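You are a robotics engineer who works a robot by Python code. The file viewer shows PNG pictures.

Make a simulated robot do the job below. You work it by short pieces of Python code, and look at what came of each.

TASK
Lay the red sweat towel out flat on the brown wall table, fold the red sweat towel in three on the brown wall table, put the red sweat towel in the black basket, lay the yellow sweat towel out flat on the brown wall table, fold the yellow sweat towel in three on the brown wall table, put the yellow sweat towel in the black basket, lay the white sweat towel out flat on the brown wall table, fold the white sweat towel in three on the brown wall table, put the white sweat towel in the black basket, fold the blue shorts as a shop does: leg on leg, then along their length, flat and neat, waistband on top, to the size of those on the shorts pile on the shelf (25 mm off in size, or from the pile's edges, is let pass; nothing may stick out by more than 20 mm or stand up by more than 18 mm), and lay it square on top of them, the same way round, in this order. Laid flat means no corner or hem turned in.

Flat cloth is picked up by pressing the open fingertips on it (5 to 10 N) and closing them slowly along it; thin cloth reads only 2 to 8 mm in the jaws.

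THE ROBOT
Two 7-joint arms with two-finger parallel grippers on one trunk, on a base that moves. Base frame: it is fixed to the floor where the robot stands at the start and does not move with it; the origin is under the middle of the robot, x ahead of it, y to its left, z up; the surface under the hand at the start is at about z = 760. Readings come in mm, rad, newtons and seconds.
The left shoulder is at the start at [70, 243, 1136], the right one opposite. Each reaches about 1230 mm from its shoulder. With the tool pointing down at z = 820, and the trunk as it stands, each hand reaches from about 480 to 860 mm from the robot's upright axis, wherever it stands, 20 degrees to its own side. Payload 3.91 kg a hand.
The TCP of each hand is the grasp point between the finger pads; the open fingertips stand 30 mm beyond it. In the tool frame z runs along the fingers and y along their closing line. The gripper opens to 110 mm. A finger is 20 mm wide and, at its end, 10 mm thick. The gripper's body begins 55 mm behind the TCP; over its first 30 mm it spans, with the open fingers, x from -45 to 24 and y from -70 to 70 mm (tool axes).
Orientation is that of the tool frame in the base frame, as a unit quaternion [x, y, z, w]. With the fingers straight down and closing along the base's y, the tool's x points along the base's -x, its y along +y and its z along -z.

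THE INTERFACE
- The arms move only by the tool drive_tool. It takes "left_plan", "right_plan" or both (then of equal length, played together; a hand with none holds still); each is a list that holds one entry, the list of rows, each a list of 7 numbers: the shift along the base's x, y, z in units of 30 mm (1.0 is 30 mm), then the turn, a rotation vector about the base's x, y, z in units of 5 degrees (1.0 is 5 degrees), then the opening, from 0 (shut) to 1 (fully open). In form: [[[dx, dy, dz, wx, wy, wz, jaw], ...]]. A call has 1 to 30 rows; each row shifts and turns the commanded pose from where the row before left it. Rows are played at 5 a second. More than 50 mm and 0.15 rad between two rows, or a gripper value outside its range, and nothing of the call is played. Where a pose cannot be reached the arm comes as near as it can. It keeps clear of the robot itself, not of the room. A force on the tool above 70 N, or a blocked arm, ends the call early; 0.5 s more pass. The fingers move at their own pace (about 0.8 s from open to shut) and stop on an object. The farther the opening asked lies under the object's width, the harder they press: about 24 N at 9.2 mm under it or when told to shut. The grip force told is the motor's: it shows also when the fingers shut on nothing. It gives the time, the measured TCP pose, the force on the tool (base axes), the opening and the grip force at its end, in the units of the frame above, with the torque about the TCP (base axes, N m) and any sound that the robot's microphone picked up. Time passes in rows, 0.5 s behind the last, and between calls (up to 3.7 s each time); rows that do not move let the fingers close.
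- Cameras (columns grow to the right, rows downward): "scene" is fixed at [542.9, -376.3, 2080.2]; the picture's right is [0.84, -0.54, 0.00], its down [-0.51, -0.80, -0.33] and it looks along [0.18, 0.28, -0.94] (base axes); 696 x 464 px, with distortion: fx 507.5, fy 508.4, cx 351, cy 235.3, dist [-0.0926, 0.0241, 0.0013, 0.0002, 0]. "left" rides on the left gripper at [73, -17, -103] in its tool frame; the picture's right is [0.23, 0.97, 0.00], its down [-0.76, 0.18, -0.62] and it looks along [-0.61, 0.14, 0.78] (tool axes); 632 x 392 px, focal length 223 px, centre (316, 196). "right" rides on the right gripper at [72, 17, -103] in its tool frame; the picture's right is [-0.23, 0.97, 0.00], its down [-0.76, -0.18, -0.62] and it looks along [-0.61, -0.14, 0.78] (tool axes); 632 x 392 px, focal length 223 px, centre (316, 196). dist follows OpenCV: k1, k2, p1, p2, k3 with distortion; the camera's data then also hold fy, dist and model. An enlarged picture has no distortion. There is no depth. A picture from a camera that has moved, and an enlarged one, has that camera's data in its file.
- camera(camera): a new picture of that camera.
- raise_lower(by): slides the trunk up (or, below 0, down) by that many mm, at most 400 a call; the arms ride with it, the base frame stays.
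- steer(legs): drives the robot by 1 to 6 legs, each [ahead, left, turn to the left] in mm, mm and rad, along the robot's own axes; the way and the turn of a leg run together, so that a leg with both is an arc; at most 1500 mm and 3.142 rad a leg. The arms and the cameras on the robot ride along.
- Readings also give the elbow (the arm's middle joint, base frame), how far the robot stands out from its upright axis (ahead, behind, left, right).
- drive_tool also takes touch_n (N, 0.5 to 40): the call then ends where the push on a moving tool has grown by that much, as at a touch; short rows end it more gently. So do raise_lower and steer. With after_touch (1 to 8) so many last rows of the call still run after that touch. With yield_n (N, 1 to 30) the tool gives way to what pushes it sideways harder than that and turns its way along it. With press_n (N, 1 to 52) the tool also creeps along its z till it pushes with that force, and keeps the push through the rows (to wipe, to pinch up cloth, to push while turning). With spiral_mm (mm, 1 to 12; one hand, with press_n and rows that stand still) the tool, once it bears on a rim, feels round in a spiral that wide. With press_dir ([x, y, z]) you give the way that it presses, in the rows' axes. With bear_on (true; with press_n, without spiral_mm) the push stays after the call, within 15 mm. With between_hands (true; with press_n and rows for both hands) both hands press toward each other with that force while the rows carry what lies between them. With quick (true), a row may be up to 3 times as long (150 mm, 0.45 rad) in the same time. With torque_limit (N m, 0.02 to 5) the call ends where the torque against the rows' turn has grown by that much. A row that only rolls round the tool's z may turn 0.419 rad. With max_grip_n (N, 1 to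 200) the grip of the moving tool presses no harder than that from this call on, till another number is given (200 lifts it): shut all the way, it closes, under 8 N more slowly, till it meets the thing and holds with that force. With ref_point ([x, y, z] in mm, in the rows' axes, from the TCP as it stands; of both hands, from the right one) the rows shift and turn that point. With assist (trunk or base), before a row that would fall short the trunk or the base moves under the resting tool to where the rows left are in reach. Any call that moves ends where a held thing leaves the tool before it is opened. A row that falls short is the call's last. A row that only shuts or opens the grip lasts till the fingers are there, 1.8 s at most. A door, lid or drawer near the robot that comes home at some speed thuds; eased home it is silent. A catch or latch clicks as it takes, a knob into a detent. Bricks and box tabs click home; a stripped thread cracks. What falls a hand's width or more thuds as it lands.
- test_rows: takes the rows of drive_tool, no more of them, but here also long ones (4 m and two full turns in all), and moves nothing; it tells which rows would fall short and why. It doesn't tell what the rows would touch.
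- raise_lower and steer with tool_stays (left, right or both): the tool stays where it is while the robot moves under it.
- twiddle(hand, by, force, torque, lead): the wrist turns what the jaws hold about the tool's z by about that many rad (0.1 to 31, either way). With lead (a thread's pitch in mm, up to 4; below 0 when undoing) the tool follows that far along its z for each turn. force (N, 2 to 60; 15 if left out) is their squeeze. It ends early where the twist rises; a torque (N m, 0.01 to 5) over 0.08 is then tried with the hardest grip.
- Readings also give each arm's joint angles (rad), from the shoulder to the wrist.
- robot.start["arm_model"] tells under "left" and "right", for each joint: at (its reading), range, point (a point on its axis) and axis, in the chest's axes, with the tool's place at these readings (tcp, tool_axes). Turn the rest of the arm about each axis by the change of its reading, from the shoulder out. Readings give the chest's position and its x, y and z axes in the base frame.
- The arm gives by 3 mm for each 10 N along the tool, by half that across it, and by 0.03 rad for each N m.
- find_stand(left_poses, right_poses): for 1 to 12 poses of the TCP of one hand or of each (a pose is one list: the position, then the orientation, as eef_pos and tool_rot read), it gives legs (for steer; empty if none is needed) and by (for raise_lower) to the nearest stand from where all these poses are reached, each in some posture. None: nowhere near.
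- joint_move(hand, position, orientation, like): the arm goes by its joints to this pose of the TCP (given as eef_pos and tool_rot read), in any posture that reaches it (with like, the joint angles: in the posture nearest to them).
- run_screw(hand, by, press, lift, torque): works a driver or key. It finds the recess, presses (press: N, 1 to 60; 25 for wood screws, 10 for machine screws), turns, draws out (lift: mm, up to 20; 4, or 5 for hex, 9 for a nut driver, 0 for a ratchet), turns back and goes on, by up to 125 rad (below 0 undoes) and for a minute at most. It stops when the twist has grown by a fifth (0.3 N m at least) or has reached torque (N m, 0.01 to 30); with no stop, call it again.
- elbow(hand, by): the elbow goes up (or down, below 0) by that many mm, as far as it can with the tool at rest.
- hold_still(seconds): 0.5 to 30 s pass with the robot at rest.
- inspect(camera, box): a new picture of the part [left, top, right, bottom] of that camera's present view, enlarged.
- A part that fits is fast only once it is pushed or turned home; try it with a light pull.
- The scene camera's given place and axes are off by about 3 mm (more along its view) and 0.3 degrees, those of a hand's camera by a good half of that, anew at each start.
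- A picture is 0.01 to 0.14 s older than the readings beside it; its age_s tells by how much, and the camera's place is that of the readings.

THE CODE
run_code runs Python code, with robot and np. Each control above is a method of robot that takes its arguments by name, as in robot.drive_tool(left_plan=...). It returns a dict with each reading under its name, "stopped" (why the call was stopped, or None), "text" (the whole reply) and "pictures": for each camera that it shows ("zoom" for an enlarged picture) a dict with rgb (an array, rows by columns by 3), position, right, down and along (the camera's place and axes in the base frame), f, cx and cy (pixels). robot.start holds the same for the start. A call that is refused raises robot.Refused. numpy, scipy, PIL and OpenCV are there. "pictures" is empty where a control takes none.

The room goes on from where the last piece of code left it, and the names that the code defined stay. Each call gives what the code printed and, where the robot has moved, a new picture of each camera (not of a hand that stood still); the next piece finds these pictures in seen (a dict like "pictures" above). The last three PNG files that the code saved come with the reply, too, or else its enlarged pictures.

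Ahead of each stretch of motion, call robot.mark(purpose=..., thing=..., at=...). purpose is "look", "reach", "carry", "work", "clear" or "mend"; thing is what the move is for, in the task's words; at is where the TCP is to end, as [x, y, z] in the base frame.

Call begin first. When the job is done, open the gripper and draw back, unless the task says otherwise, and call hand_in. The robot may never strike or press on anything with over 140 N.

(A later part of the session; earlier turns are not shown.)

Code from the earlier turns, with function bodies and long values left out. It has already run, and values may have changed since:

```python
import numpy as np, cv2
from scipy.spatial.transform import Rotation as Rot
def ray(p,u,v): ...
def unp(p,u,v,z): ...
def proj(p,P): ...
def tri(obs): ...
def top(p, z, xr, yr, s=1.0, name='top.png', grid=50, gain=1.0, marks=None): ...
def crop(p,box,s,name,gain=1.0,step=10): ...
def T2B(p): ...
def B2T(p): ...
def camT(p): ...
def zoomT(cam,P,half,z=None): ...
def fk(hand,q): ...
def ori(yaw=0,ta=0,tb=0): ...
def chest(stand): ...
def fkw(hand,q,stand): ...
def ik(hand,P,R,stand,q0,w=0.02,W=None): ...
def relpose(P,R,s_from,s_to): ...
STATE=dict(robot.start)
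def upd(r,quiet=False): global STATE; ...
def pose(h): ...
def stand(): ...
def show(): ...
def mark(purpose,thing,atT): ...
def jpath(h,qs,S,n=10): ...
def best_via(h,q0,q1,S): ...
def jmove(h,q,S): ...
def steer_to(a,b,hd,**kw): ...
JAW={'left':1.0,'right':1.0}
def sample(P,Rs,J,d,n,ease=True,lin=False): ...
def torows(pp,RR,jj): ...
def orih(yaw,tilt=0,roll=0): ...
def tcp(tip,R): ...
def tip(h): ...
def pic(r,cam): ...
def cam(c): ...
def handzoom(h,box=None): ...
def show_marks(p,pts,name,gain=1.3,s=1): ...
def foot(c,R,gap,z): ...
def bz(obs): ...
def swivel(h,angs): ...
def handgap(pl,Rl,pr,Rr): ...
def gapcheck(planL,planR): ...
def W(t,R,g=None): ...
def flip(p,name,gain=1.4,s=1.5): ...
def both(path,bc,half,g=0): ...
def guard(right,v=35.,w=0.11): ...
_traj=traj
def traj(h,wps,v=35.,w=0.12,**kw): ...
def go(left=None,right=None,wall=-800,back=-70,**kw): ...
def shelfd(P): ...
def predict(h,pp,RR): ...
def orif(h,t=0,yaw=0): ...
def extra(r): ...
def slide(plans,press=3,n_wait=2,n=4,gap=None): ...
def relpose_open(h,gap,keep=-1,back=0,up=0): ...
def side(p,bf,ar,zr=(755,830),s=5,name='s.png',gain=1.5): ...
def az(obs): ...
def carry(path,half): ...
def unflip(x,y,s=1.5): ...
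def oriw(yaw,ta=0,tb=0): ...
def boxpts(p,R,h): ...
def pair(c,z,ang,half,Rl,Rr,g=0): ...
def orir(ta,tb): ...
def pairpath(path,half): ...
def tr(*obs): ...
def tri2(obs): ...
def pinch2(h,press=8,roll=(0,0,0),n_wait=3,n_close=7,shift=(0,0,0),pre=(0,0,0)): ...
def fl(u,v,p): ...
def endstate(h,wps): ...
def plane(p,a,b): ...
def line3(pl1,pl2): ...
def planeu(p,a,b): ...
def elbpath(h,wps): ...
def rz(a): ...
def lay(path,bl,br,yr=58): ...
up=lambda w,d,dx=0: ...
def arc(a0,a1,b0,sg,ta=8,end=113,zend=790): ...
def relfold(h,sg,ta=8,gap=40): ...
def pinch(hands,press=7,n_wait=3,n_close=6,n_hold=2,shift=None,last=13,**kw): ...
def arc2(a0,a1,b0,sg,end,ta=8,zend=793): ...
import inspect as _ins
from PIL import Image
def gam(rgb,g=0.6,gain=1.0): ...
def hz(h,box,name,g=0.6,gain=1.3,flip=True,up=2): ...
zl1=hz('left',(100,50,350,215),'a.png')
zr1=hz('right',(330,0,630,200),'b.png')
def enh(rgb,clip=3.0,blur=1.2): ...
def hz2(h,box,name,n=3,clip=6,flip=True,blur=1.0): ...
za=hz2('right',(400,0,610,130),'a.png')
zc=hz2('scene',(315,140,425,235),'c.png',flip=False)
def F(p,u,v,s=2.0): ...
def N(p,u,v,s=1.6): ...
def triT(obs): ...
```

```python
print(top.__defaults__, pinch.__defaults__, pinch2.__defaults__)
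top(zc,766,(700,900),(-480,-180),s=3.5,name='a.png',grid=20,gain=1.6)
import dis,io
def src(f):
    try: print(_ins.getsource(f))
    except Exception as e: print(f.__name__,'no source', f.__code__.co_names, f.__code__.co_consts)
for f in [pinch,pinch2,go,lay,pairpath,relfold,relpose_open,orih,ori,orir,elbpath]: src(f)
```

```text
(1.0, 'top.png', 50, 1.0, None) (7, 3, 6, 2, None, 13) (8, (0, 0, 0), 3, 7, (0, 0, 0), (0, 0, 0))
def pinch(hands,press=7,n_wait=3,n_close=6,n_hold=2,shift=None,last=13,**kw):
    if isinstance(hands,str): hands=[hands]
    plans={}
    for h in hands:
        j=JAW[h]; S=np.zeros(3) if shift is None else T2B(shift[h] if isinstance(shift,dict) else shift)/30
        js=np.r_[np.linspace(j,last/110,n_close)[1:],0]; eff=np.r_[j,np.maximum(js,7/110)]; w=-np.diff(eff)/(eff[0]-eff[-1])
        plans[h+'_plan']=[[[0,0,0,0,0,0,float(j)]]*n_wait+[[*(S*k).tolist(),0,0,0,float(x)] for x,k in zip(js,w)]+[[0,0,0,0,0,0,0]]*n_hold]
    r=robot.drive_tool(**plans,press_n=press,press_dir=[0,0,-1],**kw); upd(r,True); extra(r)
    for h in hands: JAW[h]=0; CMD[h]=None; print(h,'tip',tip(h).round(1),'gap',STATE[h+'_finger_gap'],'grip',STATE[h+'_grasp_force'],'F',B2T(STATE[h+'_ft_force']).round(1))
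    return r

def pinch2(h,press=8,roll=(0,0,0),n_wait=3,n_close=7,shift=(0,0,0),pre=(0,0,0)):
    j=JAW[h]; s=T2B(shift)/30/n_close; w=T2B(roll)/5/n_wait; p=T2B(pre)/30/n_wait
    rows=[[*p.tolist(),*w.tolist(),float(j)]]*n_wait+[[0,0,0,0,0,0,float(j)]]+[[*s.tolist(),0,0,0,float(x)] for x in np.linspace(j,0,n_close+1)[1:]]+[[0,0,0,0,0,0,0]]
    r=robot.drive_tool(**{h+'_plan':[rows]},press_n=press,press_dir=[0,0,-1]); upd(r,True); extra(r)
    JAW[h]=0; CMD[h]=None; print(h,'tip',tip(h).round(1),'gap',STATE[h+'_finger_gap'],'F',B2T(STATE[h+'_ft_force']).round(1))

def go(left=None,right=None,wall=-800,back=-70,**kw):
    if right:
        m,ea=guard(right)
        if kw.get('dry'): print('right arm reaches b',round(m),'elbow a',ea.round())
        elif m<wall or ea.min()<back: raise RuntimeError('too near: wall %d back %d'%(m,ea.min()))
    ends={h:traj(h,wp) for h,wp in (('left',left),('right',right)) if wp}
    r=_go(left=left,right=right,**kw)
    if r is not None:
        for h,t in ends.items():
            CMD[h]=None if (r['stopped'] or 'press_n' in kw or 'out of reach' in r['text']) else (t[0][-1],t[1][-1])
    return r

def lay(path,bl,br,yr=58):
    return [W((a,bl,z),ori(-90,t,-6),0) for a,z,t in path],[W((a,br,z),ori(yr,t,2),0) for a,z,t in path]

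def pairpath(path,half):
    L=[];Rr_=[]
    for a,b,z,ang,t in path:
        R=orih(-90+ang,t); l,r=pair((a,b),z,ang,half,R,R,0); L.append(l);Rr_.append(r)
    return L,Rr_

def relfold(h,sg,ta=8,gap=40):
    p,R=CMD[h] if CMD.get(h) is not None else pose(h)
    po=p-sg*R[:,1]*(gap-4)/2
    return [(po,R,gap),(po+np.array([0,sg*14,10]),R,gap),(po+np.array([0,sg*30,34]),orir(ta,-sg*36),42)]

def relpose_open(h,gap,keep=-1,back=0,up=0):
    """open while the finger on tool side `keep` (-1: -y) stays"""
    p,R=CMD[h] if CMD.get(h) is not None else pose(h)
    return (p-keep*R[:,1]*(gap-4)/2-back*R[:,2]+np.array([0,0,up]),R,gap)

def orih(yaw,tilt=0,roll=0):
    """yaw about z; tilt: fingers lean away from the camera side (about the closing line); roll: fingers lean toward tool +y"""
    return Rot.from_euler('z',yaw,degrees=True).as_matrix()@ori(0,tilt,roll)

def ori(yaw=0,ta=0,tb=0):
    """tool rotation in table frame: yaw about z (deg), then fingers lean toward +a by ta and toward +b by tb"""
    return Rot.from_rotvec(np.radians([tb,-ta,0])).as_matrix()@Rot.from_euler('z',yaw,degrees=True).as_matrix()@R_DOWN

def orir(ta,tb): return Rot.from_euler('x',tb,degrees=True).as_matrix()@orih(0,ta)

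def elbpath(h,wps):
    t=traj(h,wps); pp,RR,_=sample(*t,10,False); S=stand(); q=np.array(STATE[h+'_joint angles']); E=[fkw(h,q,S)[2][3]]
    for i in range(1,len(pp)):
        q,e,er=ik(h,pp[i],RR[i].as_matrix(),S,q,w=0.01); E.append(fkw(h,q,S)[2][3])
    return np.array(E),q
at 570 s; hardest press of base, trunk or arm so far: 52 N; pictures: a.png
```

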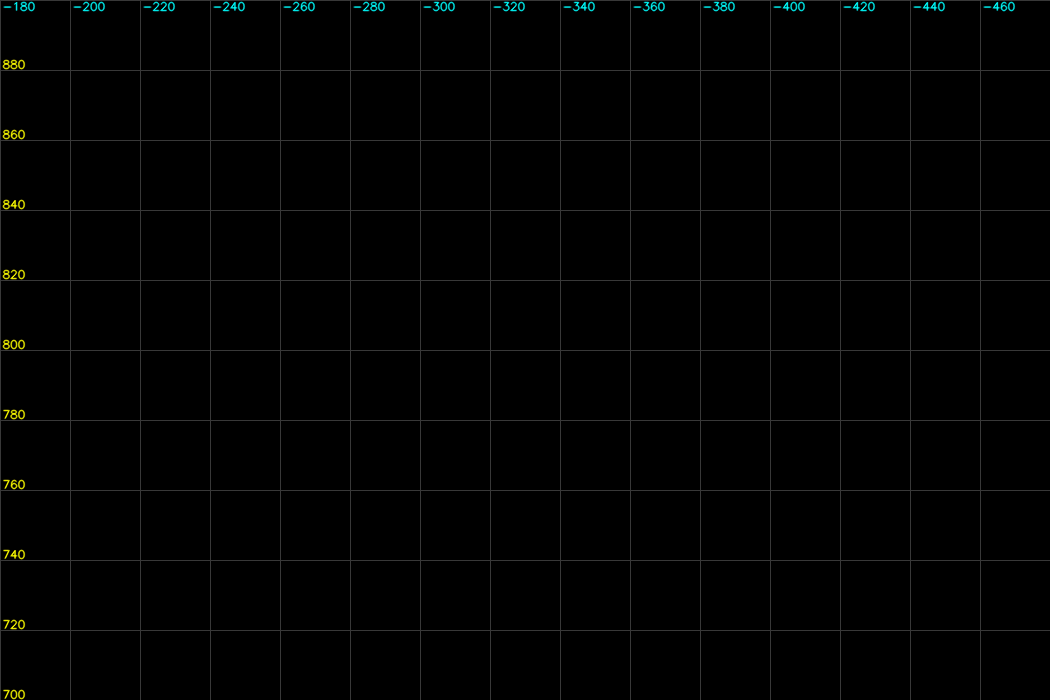

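```python
def hz2(h,box,name=None,n=2,clip=5,flip=None,blur=1.0,up=1.6,both=True,g=0.6,gain=1.3):
    if flip is None: flip=h!='scene'
    ps=[robot.inspect(camera=h,box=[int(b) for b in box])['pictures']['zoom'] for i in range(n)]
    rgb=np.mean([p['rgb'].astype(float) for p in ps],0)
    if name:
        a=gam(rgb,g,gain); e=np.dstack([enh(rgb,clip,blur)]*3)
        if flip: a=a[::-1,::-1]; e=e[::-1,::-1]
        im=Image.fromarray(np.vstack([a,e]) if both else np.ascontiguousarray(a)); im=im.resize((int(im.width*up),int(im.height*up)),Image.LANCZOS); im.save(name)
    p=camT(ps[0]); p['rgb']=rgb.astype(np.uint8); return p
zcT=camT(zc); 
top(zcT,766,(700,900),(-480,-180),s=3.5,name='a.png',grid=20,gain=1.8)
top(camT(zl1),766,(700,900),(-480,-180),s=3.5,name='b.png',grid=20,gain=2.2)
top(camT(za),766,(700,900),(-480,-180),s=3.5,name='c.png',grid=20,gain=2.2);
```

```text
at 570 s; hardest press of base, trunk or arm so far: 52 N; pictures: a.png, b.png, c.png
```

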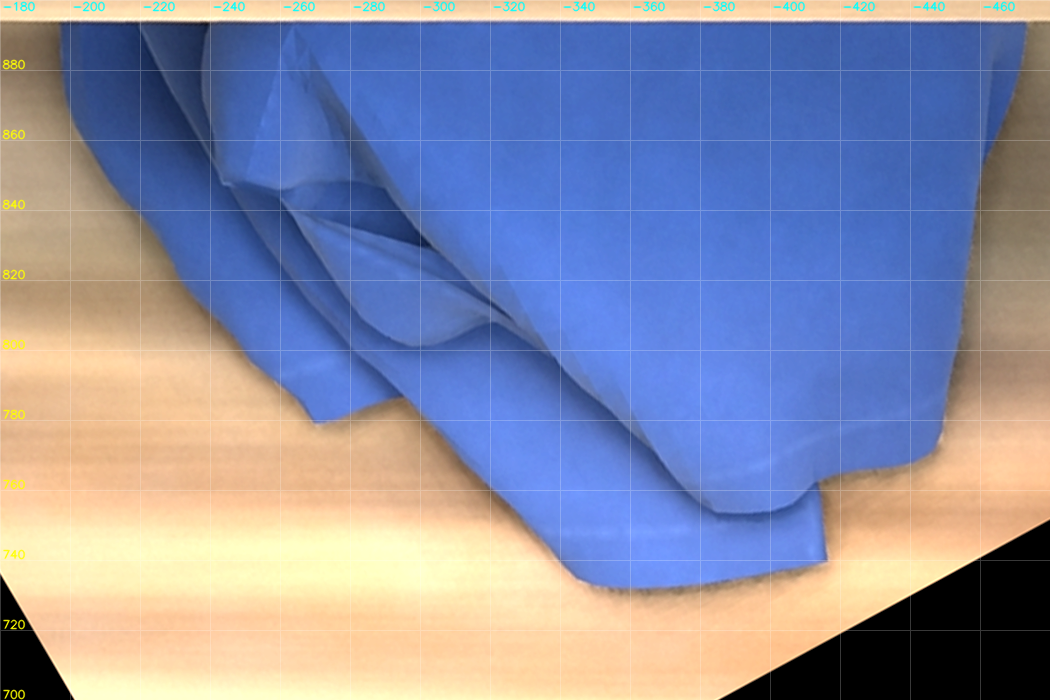

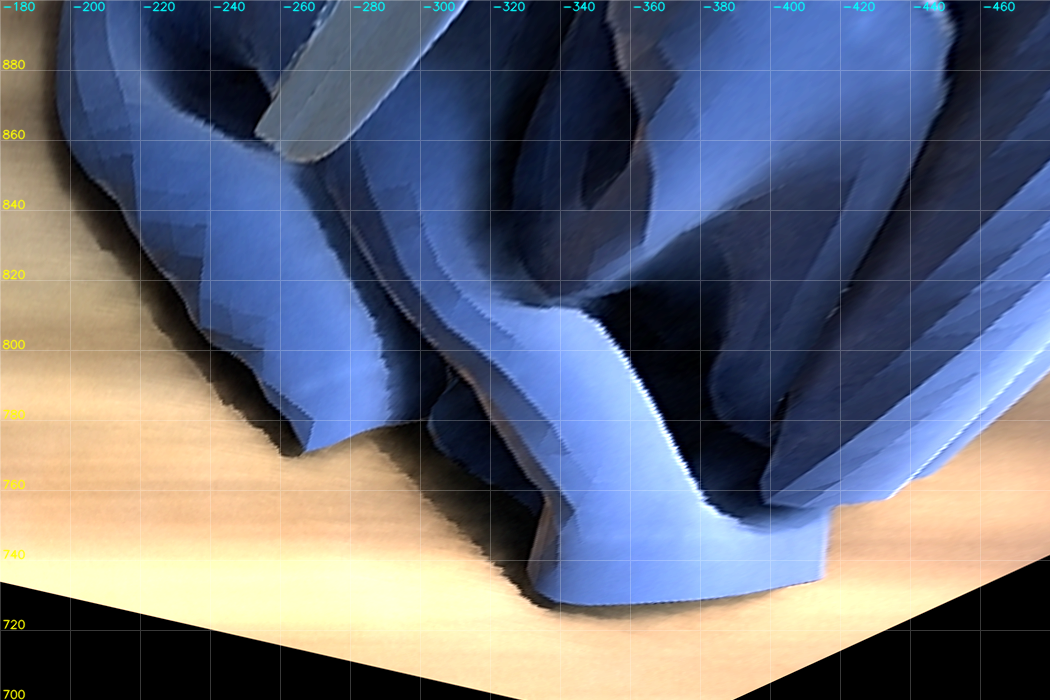

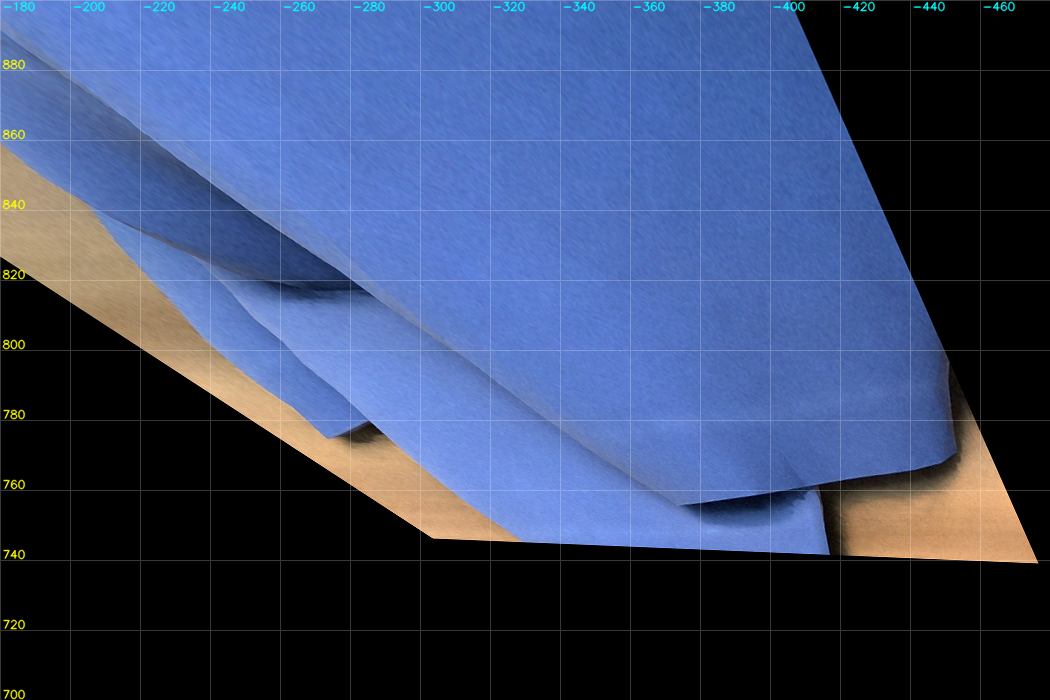

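```python
def rollz(R,deg): return R@Rot.from_euler('z',deg,degrees=True).as_matrix()
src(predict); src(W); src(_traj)
Rp=orih(-52,18)
P=np.array([804.,-263,766])
ax=Rp[:,2]
Rw=[W((700,-440,865),orih(-12,30),42),W((730,-280,850),orih(-42,22),42),W(P-ax*40,Rp,42),W(P-ax*14,Rp,42)]
L=[W((660,-90,890),rollz(orih(-45,45),-15),42),W((540,-50,950),rollz(orih(-65,60),-45),42),W((470,-70,1010),rollz(orih(-78,72),-75),42),W((450,-90,1040),rollz(orih(-82,78),-90),42)]
gapcheck(L,Rw)
go(left=L,right=Rw,v=40,w=0.13,dry=True)
```

```text
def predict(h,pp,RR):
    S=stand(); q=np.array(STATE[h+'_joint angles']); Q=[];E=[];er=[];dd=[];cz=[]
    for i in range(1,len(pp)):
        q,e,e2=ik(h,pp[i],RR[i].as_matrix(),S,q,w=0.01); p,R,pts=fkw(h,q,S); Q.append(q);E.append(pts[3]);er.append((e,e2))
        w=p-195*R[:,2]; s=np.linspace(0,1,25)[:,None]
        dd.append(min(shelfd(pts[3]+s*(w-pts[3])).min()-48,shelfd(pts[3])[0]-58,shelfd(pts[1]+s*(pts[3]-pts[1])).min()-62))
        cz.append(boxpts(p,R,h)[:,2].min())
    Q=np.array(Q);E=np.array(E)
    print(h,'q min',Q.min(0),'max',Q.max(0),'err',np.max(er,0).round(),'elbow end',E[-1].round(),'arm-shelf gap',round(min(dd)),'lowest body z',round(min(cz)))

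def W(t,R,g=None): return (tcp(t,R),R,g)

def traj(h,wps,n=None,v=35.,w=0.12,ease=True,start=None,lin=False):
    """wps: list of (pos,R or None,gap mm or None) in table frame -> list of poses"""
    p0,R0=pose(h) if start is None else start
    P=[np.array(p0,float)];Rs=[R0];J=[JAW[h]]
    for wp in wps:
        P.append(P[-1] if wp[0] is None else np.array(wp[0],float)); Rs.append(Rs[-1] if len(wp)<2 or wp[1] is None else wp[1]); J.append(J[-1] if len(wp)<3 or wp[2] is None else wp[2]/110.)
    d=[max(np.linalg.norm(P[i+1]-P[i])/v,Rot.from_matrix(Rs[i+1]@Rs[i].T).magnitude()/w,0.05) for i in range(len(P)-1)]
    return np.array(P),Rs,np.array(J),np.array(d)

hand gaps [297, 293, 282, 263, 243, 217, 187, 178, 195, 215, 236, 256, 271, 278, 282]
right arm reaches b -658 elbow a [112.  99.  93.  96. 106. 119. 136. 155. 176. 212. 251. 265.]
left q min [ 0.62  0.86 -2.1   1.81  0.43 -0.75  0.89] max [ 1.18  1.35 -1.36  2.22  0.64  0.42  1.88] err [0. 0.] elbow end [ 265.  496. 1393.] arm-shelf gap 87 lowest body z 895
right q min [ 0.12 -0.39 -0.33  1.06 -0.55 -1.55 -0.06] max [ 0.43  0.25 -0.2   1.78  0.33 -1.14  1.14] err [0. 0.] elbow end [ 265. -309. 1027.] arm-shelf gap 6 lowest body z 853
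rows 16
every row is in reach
at 570 s; hardest press of base, trunk or arm so far: 52 N; pictures: scene
```

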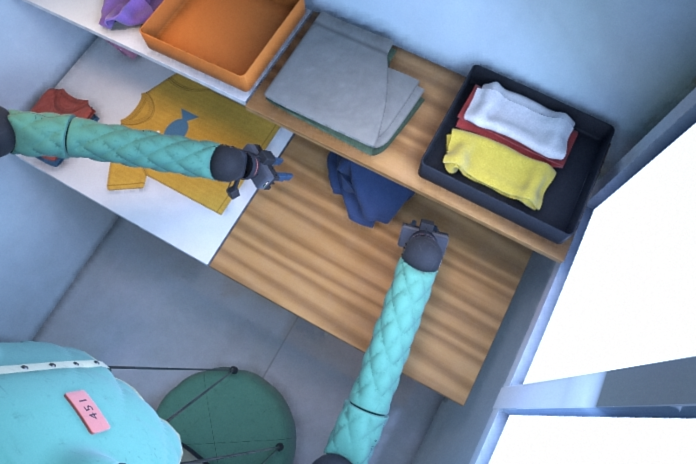

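```python
Rw=[W((690,-440,845),orih(-12,32),42),W((700,-300,808),orih(-40,25),42),W((768,-250,797),orih(-50,20),42),W(P-ax*14,Rp,42)]
L=[W((660,-90,890),rollz(orih(-42,42),-15),42),W((550,-60,950),rollz(orih(-58,52),-42),42),W((480,-80,1000),rollz(orih(-70,58),-72),42),W((460,-100,1020),rollz(orih(-76,60),-90),42)]
gapcheck(L,Rw)
go(left=L,right=Rw,v=40,w=0.13,dry=True)
```

```text
hand gaps [297, 291, 282, 265, 243, 217, 176, 149, 148, 163, 185, 206, 226, 244, 261]
right arm reaches b -656 elbow a [107.  88.  76.  75.  83.  92. 104. 119. 140. 181. 226. 263.]
left q min [ 0.5   0.86 -1.63  1.81  0.43 -0.76  0.89] max [ 0.82  1.36 -1.28  2.32  1.37 -0.11  1.23] err [0. 0.] elbow end [ 240.  500. 1363.] arm-shelf gap 87 lowest body z 896
right q min [ 0.08 -0.39 -0.31  1.06 -0.61 -1.46 -0.07] max [ 0.43  0.25 -0.17  1.78  0.33 -1.13  1.13] err [0. 0.] elbow end [ 264. -304. 1029.] arm-shelf gap 36 lowest body z 853
rows 16
every row is in reach
at 570 s; hardest press of base, trunk or arm so far: 52 N; pictures: scene
```

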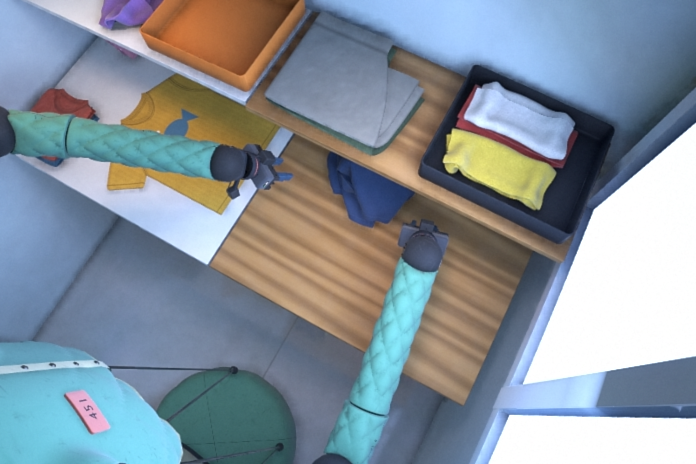

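```python
mark('reach','blue shorts',P-ax*30)
r=go(left=L,right=Rw,v=40,w=0.13)
z=hz2('right',(196,40,436,210),'a.png',both=False,up=2)
```

```text
t 574.7 stopped None stand [ -41.9 -231.6   -7.5 1466.7]
  l tcp [ 456.5  -72.2 1034.2] z [ 0.21 -0.85 -0.49] y [-0.11  0.48 -0.87] gap 42.8 g 0.0 F [0.7 0.6 1.2] elb [ 238.  499. 1365.] q [ 0.85  1.36 -1.65  2.32  1.45 -0.1   0.94]
  r tcp [ 796.5 -252.7  807. ] z [ 0.19 -0.25 -0.95] y [ 0.79  0.62 -0.  ] gap 43.1 g 0.0 F [0.  0.  0.3] elb [ 286. -406. 1015.] q [ 0.49 -0.18 -0.52  1.1  -0.21 -1.52  1.32]
["left joints allow a turn about the tool's z of: [6.283, -2.094]", "right joints allow a turn about the tool's z of: [0.0, -4.887]", 'hardest press of base, trunk or arm so far: 52 N', 'stops so far: 3']
at 575 s; hardest press of base, trunk or arm so far: 52 N; pictures: scene, right, left, a.png
```

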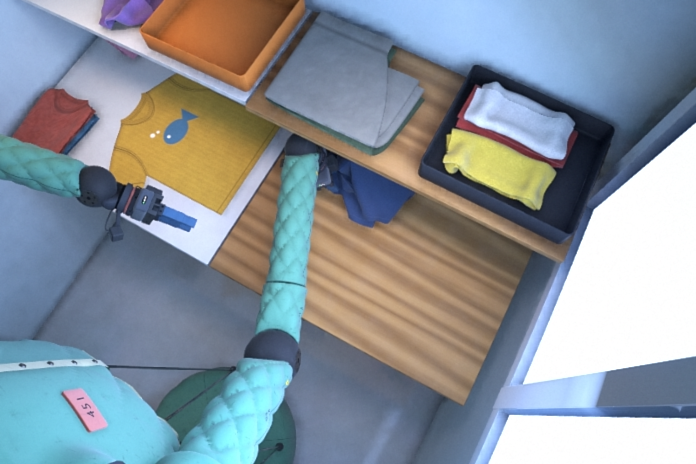

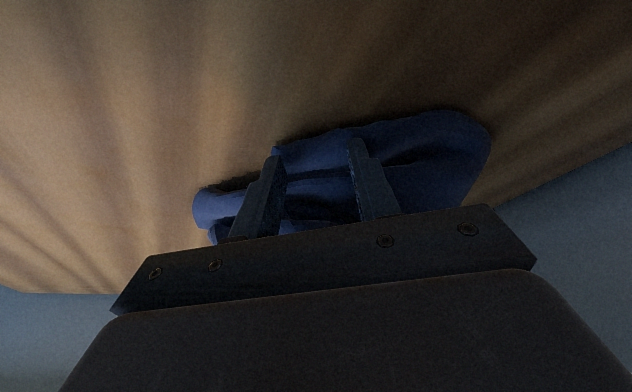

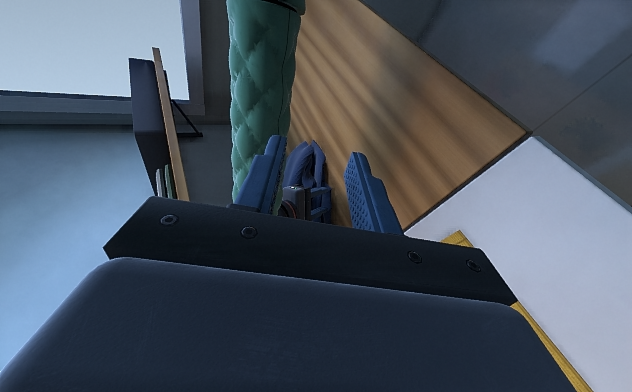

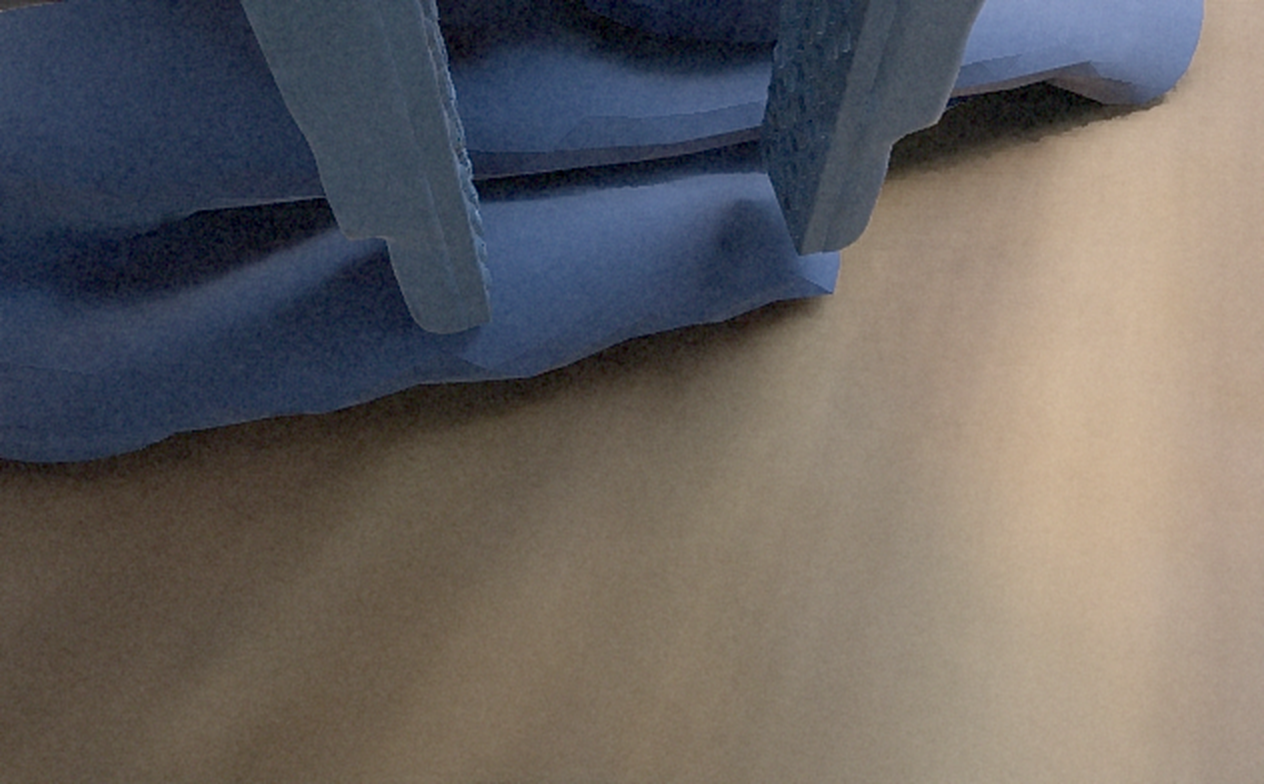

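```python
P2=np.array([807.,-264,768])
mark('reach','blue shorts',tcp(P2,Rp))
go(right=[W(P2,Rp,42)],n=2,ease=False,quiet=True)
r=pinch('right',press=8)
z=hz2('right',(196,40,436,210),'a.png',both=False,up=2)
```

```text
["right joints allow a turn about the tool's z of: [0.0, -4.887]", 'hardest press of base, trunk or arm so far: 52 N', 'stops so far: 3']
right tip [ 808.3 -264.3  765.3] gap 4.8 grip 3.9 F [-0.7  0.6  8.2]
at 584 s; hardest press of base, trunk or arm so far: 52 N; pictures: scene, right, a.png
```

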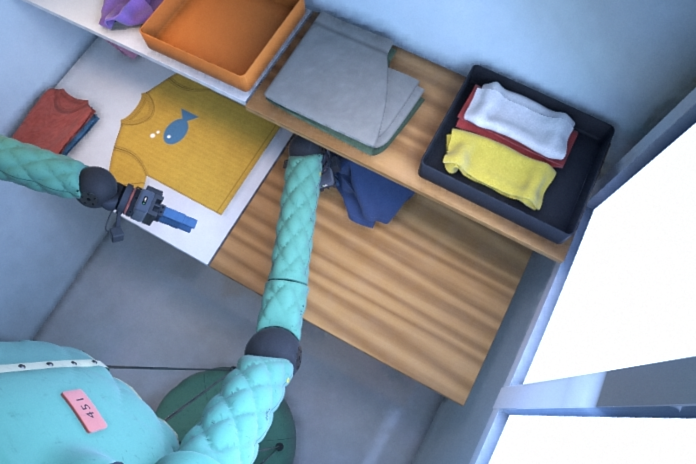

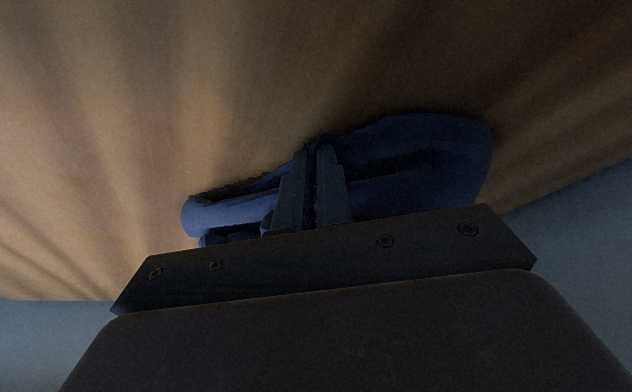

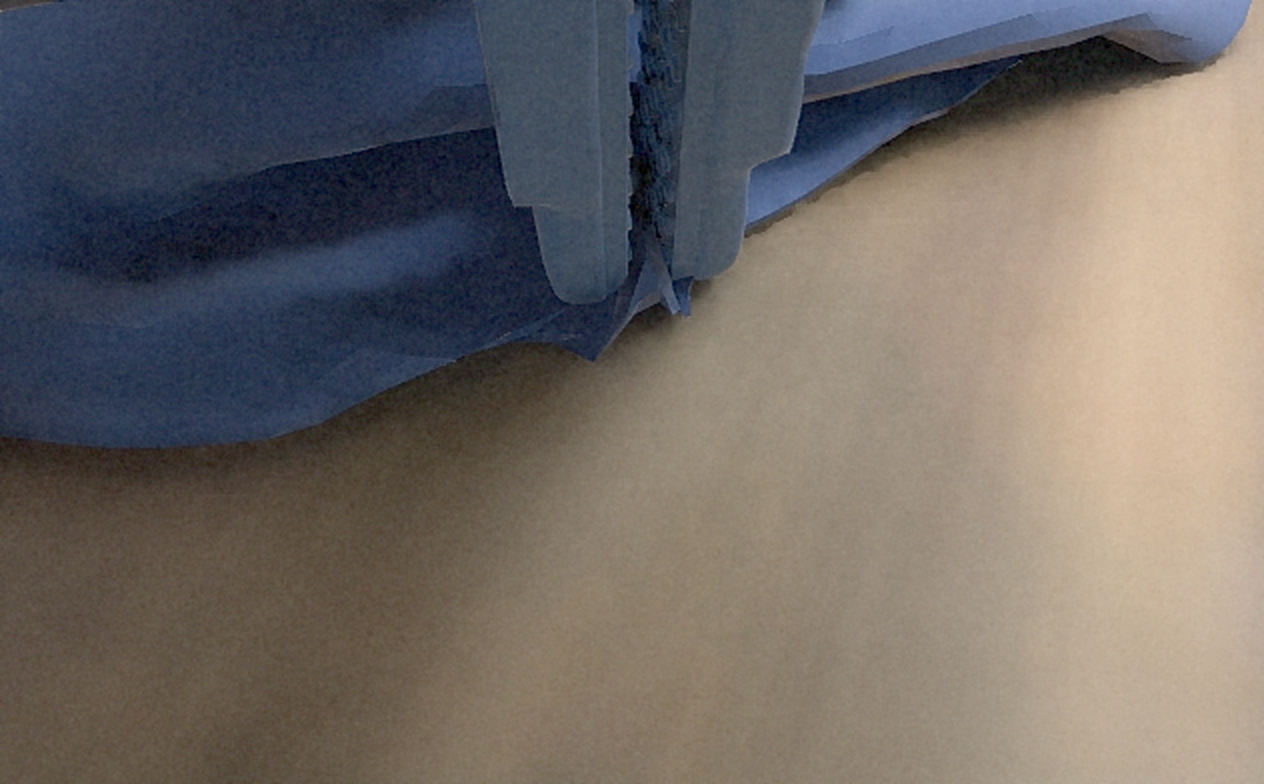

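```python
r=robot.camera(camera='right'); print(r['text'][:1500]); print([k for k in r])
```

```text
taken
['stopped', 'text', 'taken', 'pictures']
at 584 s; hardest press of base, trunk or arm so far: 52 N; pictures: none, as the robot has not moved
```

```python
def regrip(h,g=4.5):
    r=robot.drive_tool(**{h+'_plan':[[[0,0,0,0,0,0,g/110],[0,0,0,0,0,0,0]]]}); upd(r,True); JAW[h]=0
    print(h,'gap',STATE[h+'_finger_gap'],'grip',STATE[h+'_grasp_force'],B2T(STATE[h+'_ft_force']).round(1))
regrip('right')
Rw=[W((775,-268,790),orih(-52,20),0),W((690,-310,850),ori(-52,18,-10),0),W((610,-390,1000),ori(-54,24,-5),0),W((575,-450,1250),ori(-55,32,0),0),W((570,-470,1470),ori(-55,42,0),0)]
go(right=Rw,v=36,dry=True)
```

```text
right gap 2.5 grip 24.5 [ 0.4 -0.   2.2]
right arm reaches b -570 elbow a [269. 236. 203. 174. 153. 136. 123. 115. 111. 113. 120. 132. 147. 146.
 164. 178. 195. 213. 234. 256. 279. 304. 330.]
right q min [ 0.15 -0.39 -0.55  1.07 -0.43 -2.    0.6 ] max [ 0.59  0.06 -0.08  2.45 -0.03 -1.51  1.34] err [53. 16.] elbow end [ 330. -313. 1072.] arm-shelf gap 36 lowest body z 847
rows 25
every row is in reach
at 585 s; hardest press of base, trunk or arm so far: 52 N; pictures: scene
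```

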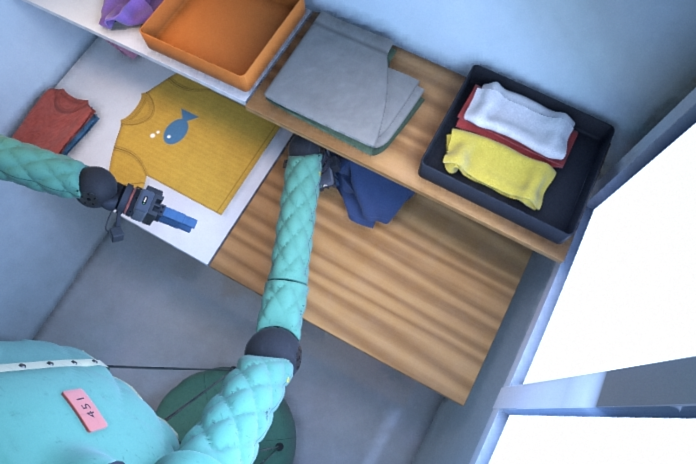

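```python
Rw=[W((775,-268,790),orih(-52,20),0),W((690,-310,850),orih(-48,26),0),W((620,-390,1000),orih(-44,38),0),W((595,-450,1250),orih(-42,58),0),W((590,-470,1470),orih(-40,76),0)]
go(right=Rw,v=36,dry=True)
```

```text
right arm reaches b -639 elbow a [268. 239. 210. 187. 171. 159. 150. 146. 147. 153. 163. 175. 180. 186.
 197. 212. 230. 251. 275. 299. 325. 351.]
right q min [ 0.23 -0.19 -0.69  1.07 -0.85 -2.    0.38] max [ 0.66  0.19 -0.52  2.39 -0.23 -1.51  1.34] err [0. 0.] elbow end [ 351. -529. 1058.] arm-shelf gap 37 lowest body z 847
rows 25
every row is in reach
at 585 s; hardest press of base, trunk or arm so far: 52 N; pictures: scene
```

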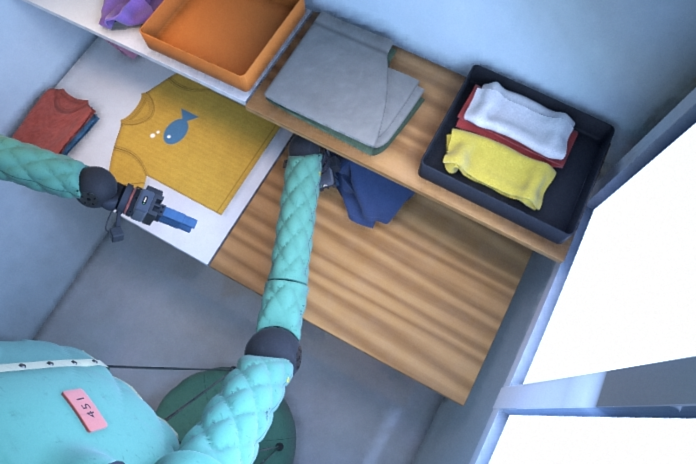

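```python
Rw=[W((775,-268,790),orih(-52,20),0),W((690,-305,850),orih(-48,27),0),W((620,-370,1000),orih(-44,42),0),W((595,-420,1250),orih(-40,64),0),W((590,-435,1470),orih(-38,82),0)]
mark('work','blue shorts',Rw[-1][0])
r=go(right=Rw,v=36,tail=3)
```

```text
t 591.5 stopped None stand [ -41.9 -231.6   -7.5 1466.9]
  l tcp [ 455.3  -74.4 1034.3] z [ 0.21 -0.85 -0.49] y [-0.11  0.48 -0.87] gap 42.8 g 0.1 F [0.5 0.7 1.3] elb [ 238.  499. 1363.] q [ 0.84  1.36 -1.64  2.32  1.42 -0.1   0.97]
  r tcp [ 565.7 -417.2 1469.9] z [ 0.78 -0.61 -0.14] y [0.61 0.79 0.  ] gap 2.5 g 23.8 F [-0.1  0.3 -2.4] elb [ 312. -443. 1028.] q [ 0.55 -0.12 -0.56  2.42 -1.   -1.77  0.28]
["right joints allow a turn about the tool's z of: [0.349, -3.491]", 'hardest press of base, trunk or arm so far: 52 N', 'stops so far: 3']
at 592 s; hardest press of base, trunk or arm so far: 52 N; pictures: scene, right
```

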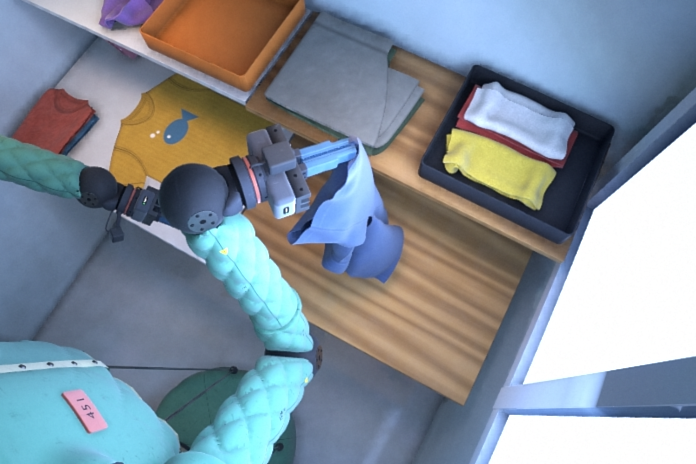

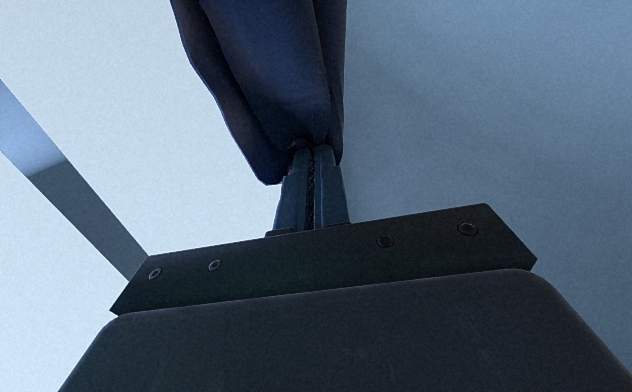

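```python
pl=cam('left'); Image.fromarray(np.ascontiguousarray(np.rot90(gam(pl['rgb'],0.65,1.2),-1))).resize((784,1264),Image.LANCZOS).save('a.png')
zs=hz2('scene',(250,125,450,300),'b.png',up=1.3,clip=4)
print(proj(pl,[[590,-435,z] for z in (1470,1300,1100,900,780)]))
```

```text
[[-436.14    5.31]
 [ -53.54   46.91]
 [ 158.4    69.96]
 [ 276.07   82.76]
 [ 324.51   88.02]]
at 598 s; hardest press of base, trunk or arm so far: 52 N; pictures: a.png, b.png
```

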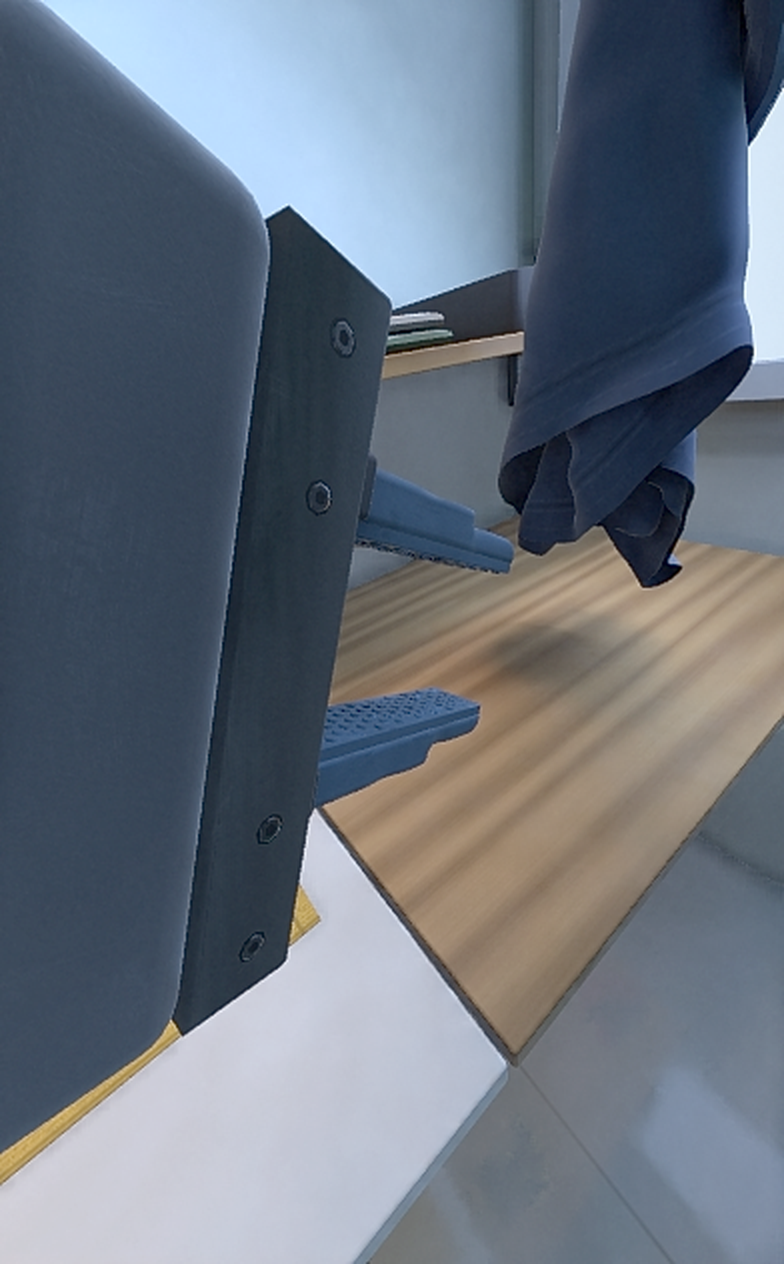

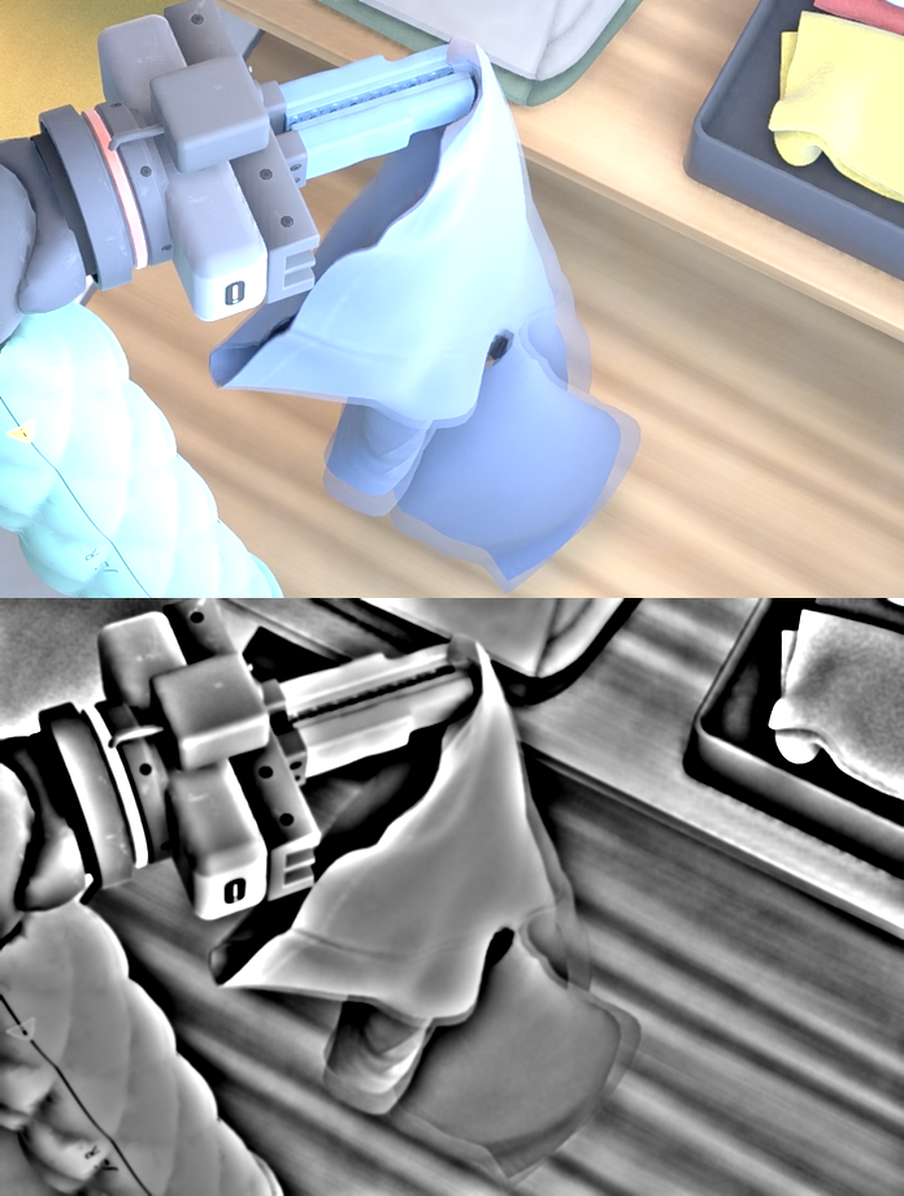

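```python
def zl_side(box,name,n=1,clip=4,up=2.0):
    p=hz2('left',box,None,n=n)
    a=gam(p['rgb'],0.55,1.6); e=np.dstack([enh(p['rgb'],clip,1.0)]*3)
    im=Image.fromarray(np.hstack([np.rot90(a,-1),np.rot90(e,-1)])); im=im.resize((int(im.width*up),int(im.height*up)),Image.LANCZOS); im.save(name); return p
z1=zl_side((105,5,315,150),'a.png')
zs=hz2('scene',(270,170,420,300),'b.png',n=1,up=1.3,clip=4,g=0.8,gain=1.0)
```

```text
at 600 s; hardest press of base, trunk or arm so far: 52 N; pictures: a.png, b.png
```

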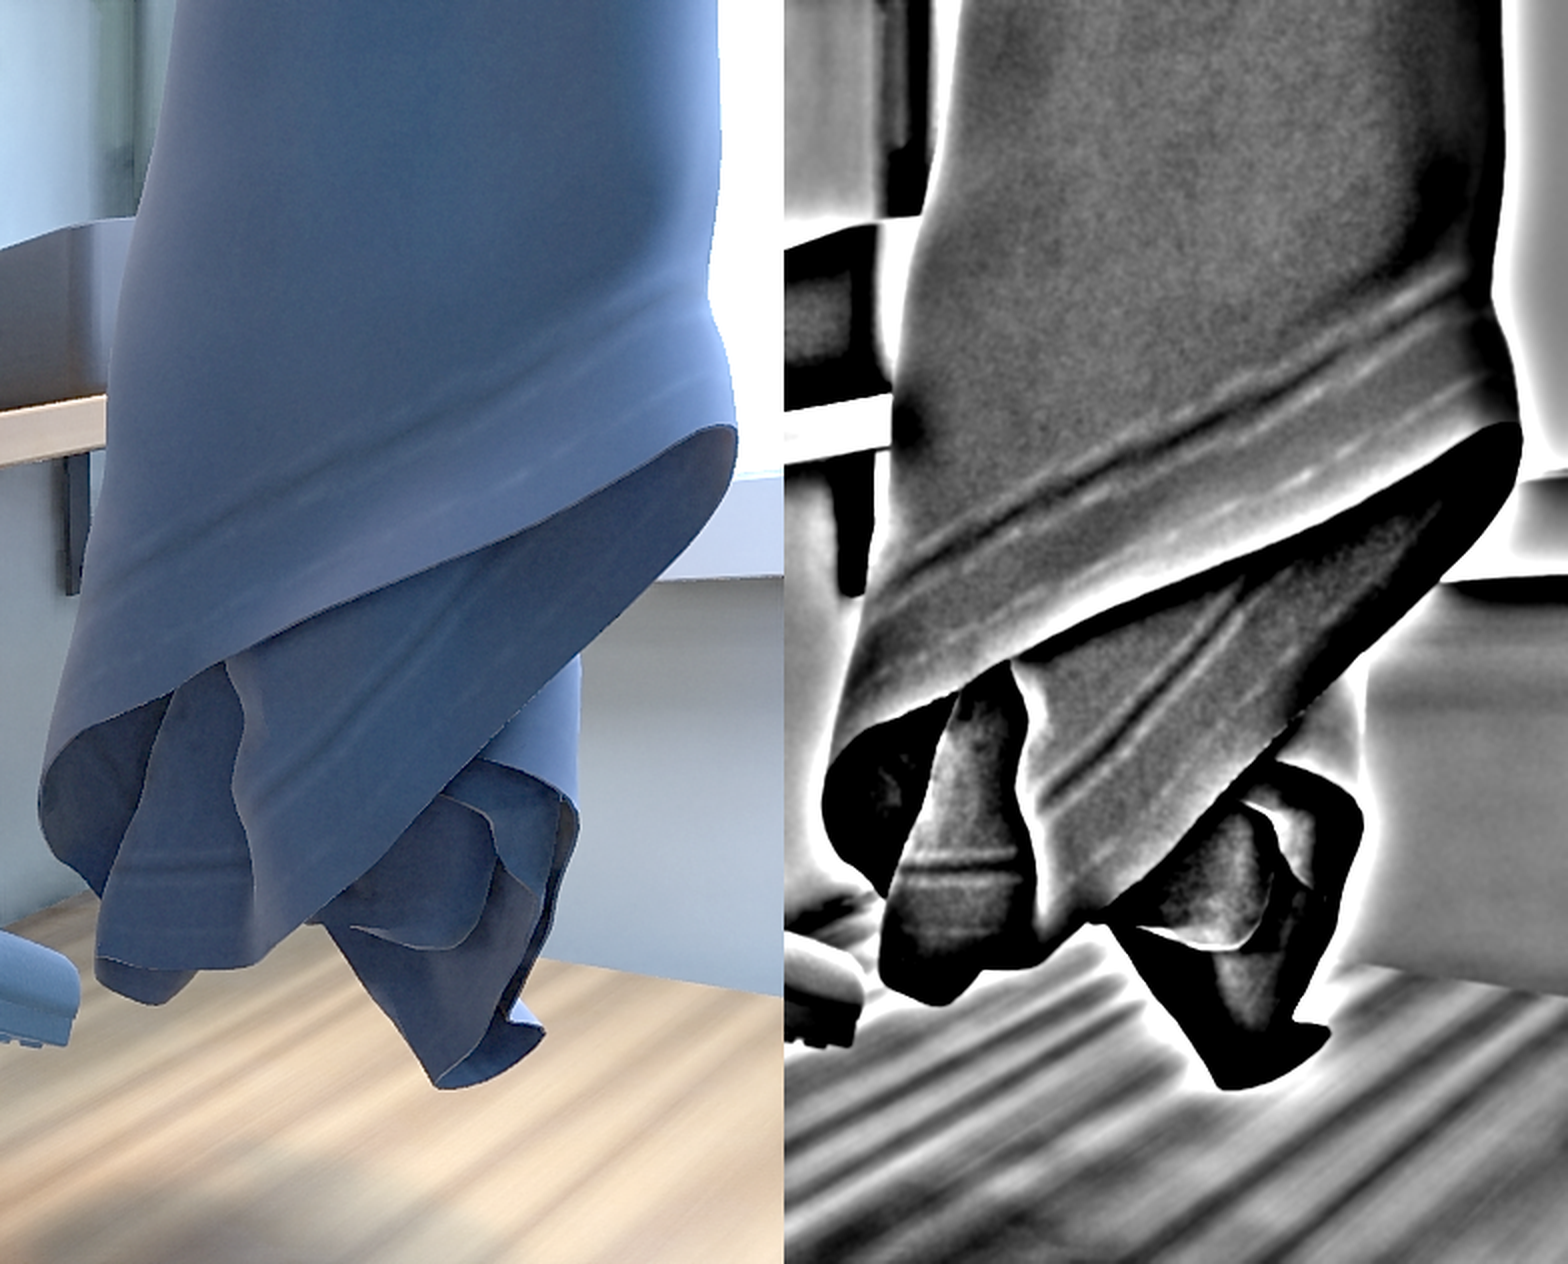

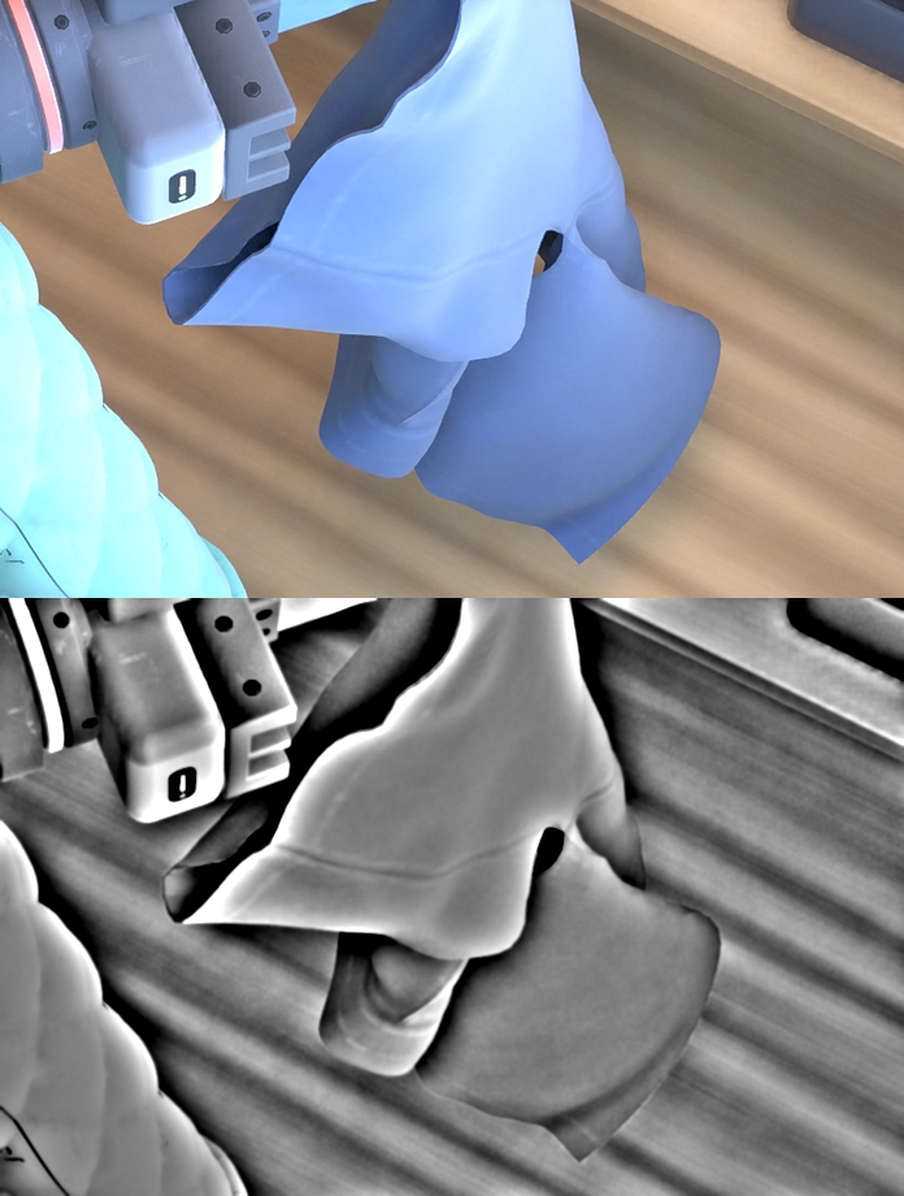

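```python
zs2=hz2('scene',(300,195,400,280),'a.png',n=3,up=1.5,clip=7,g=0.8,gain=1.1,blur=1.2)
z2=zl_side((170,45,290,125),'b.png',n=3,clip=6)
z3=zl_side((0,0,200,124),'c.png',n=3,clip=6)
```

```text
at 600 s; hardest press of base, trunk or arm so far: 52 N; pictures: a.png, b.png, c.png
```

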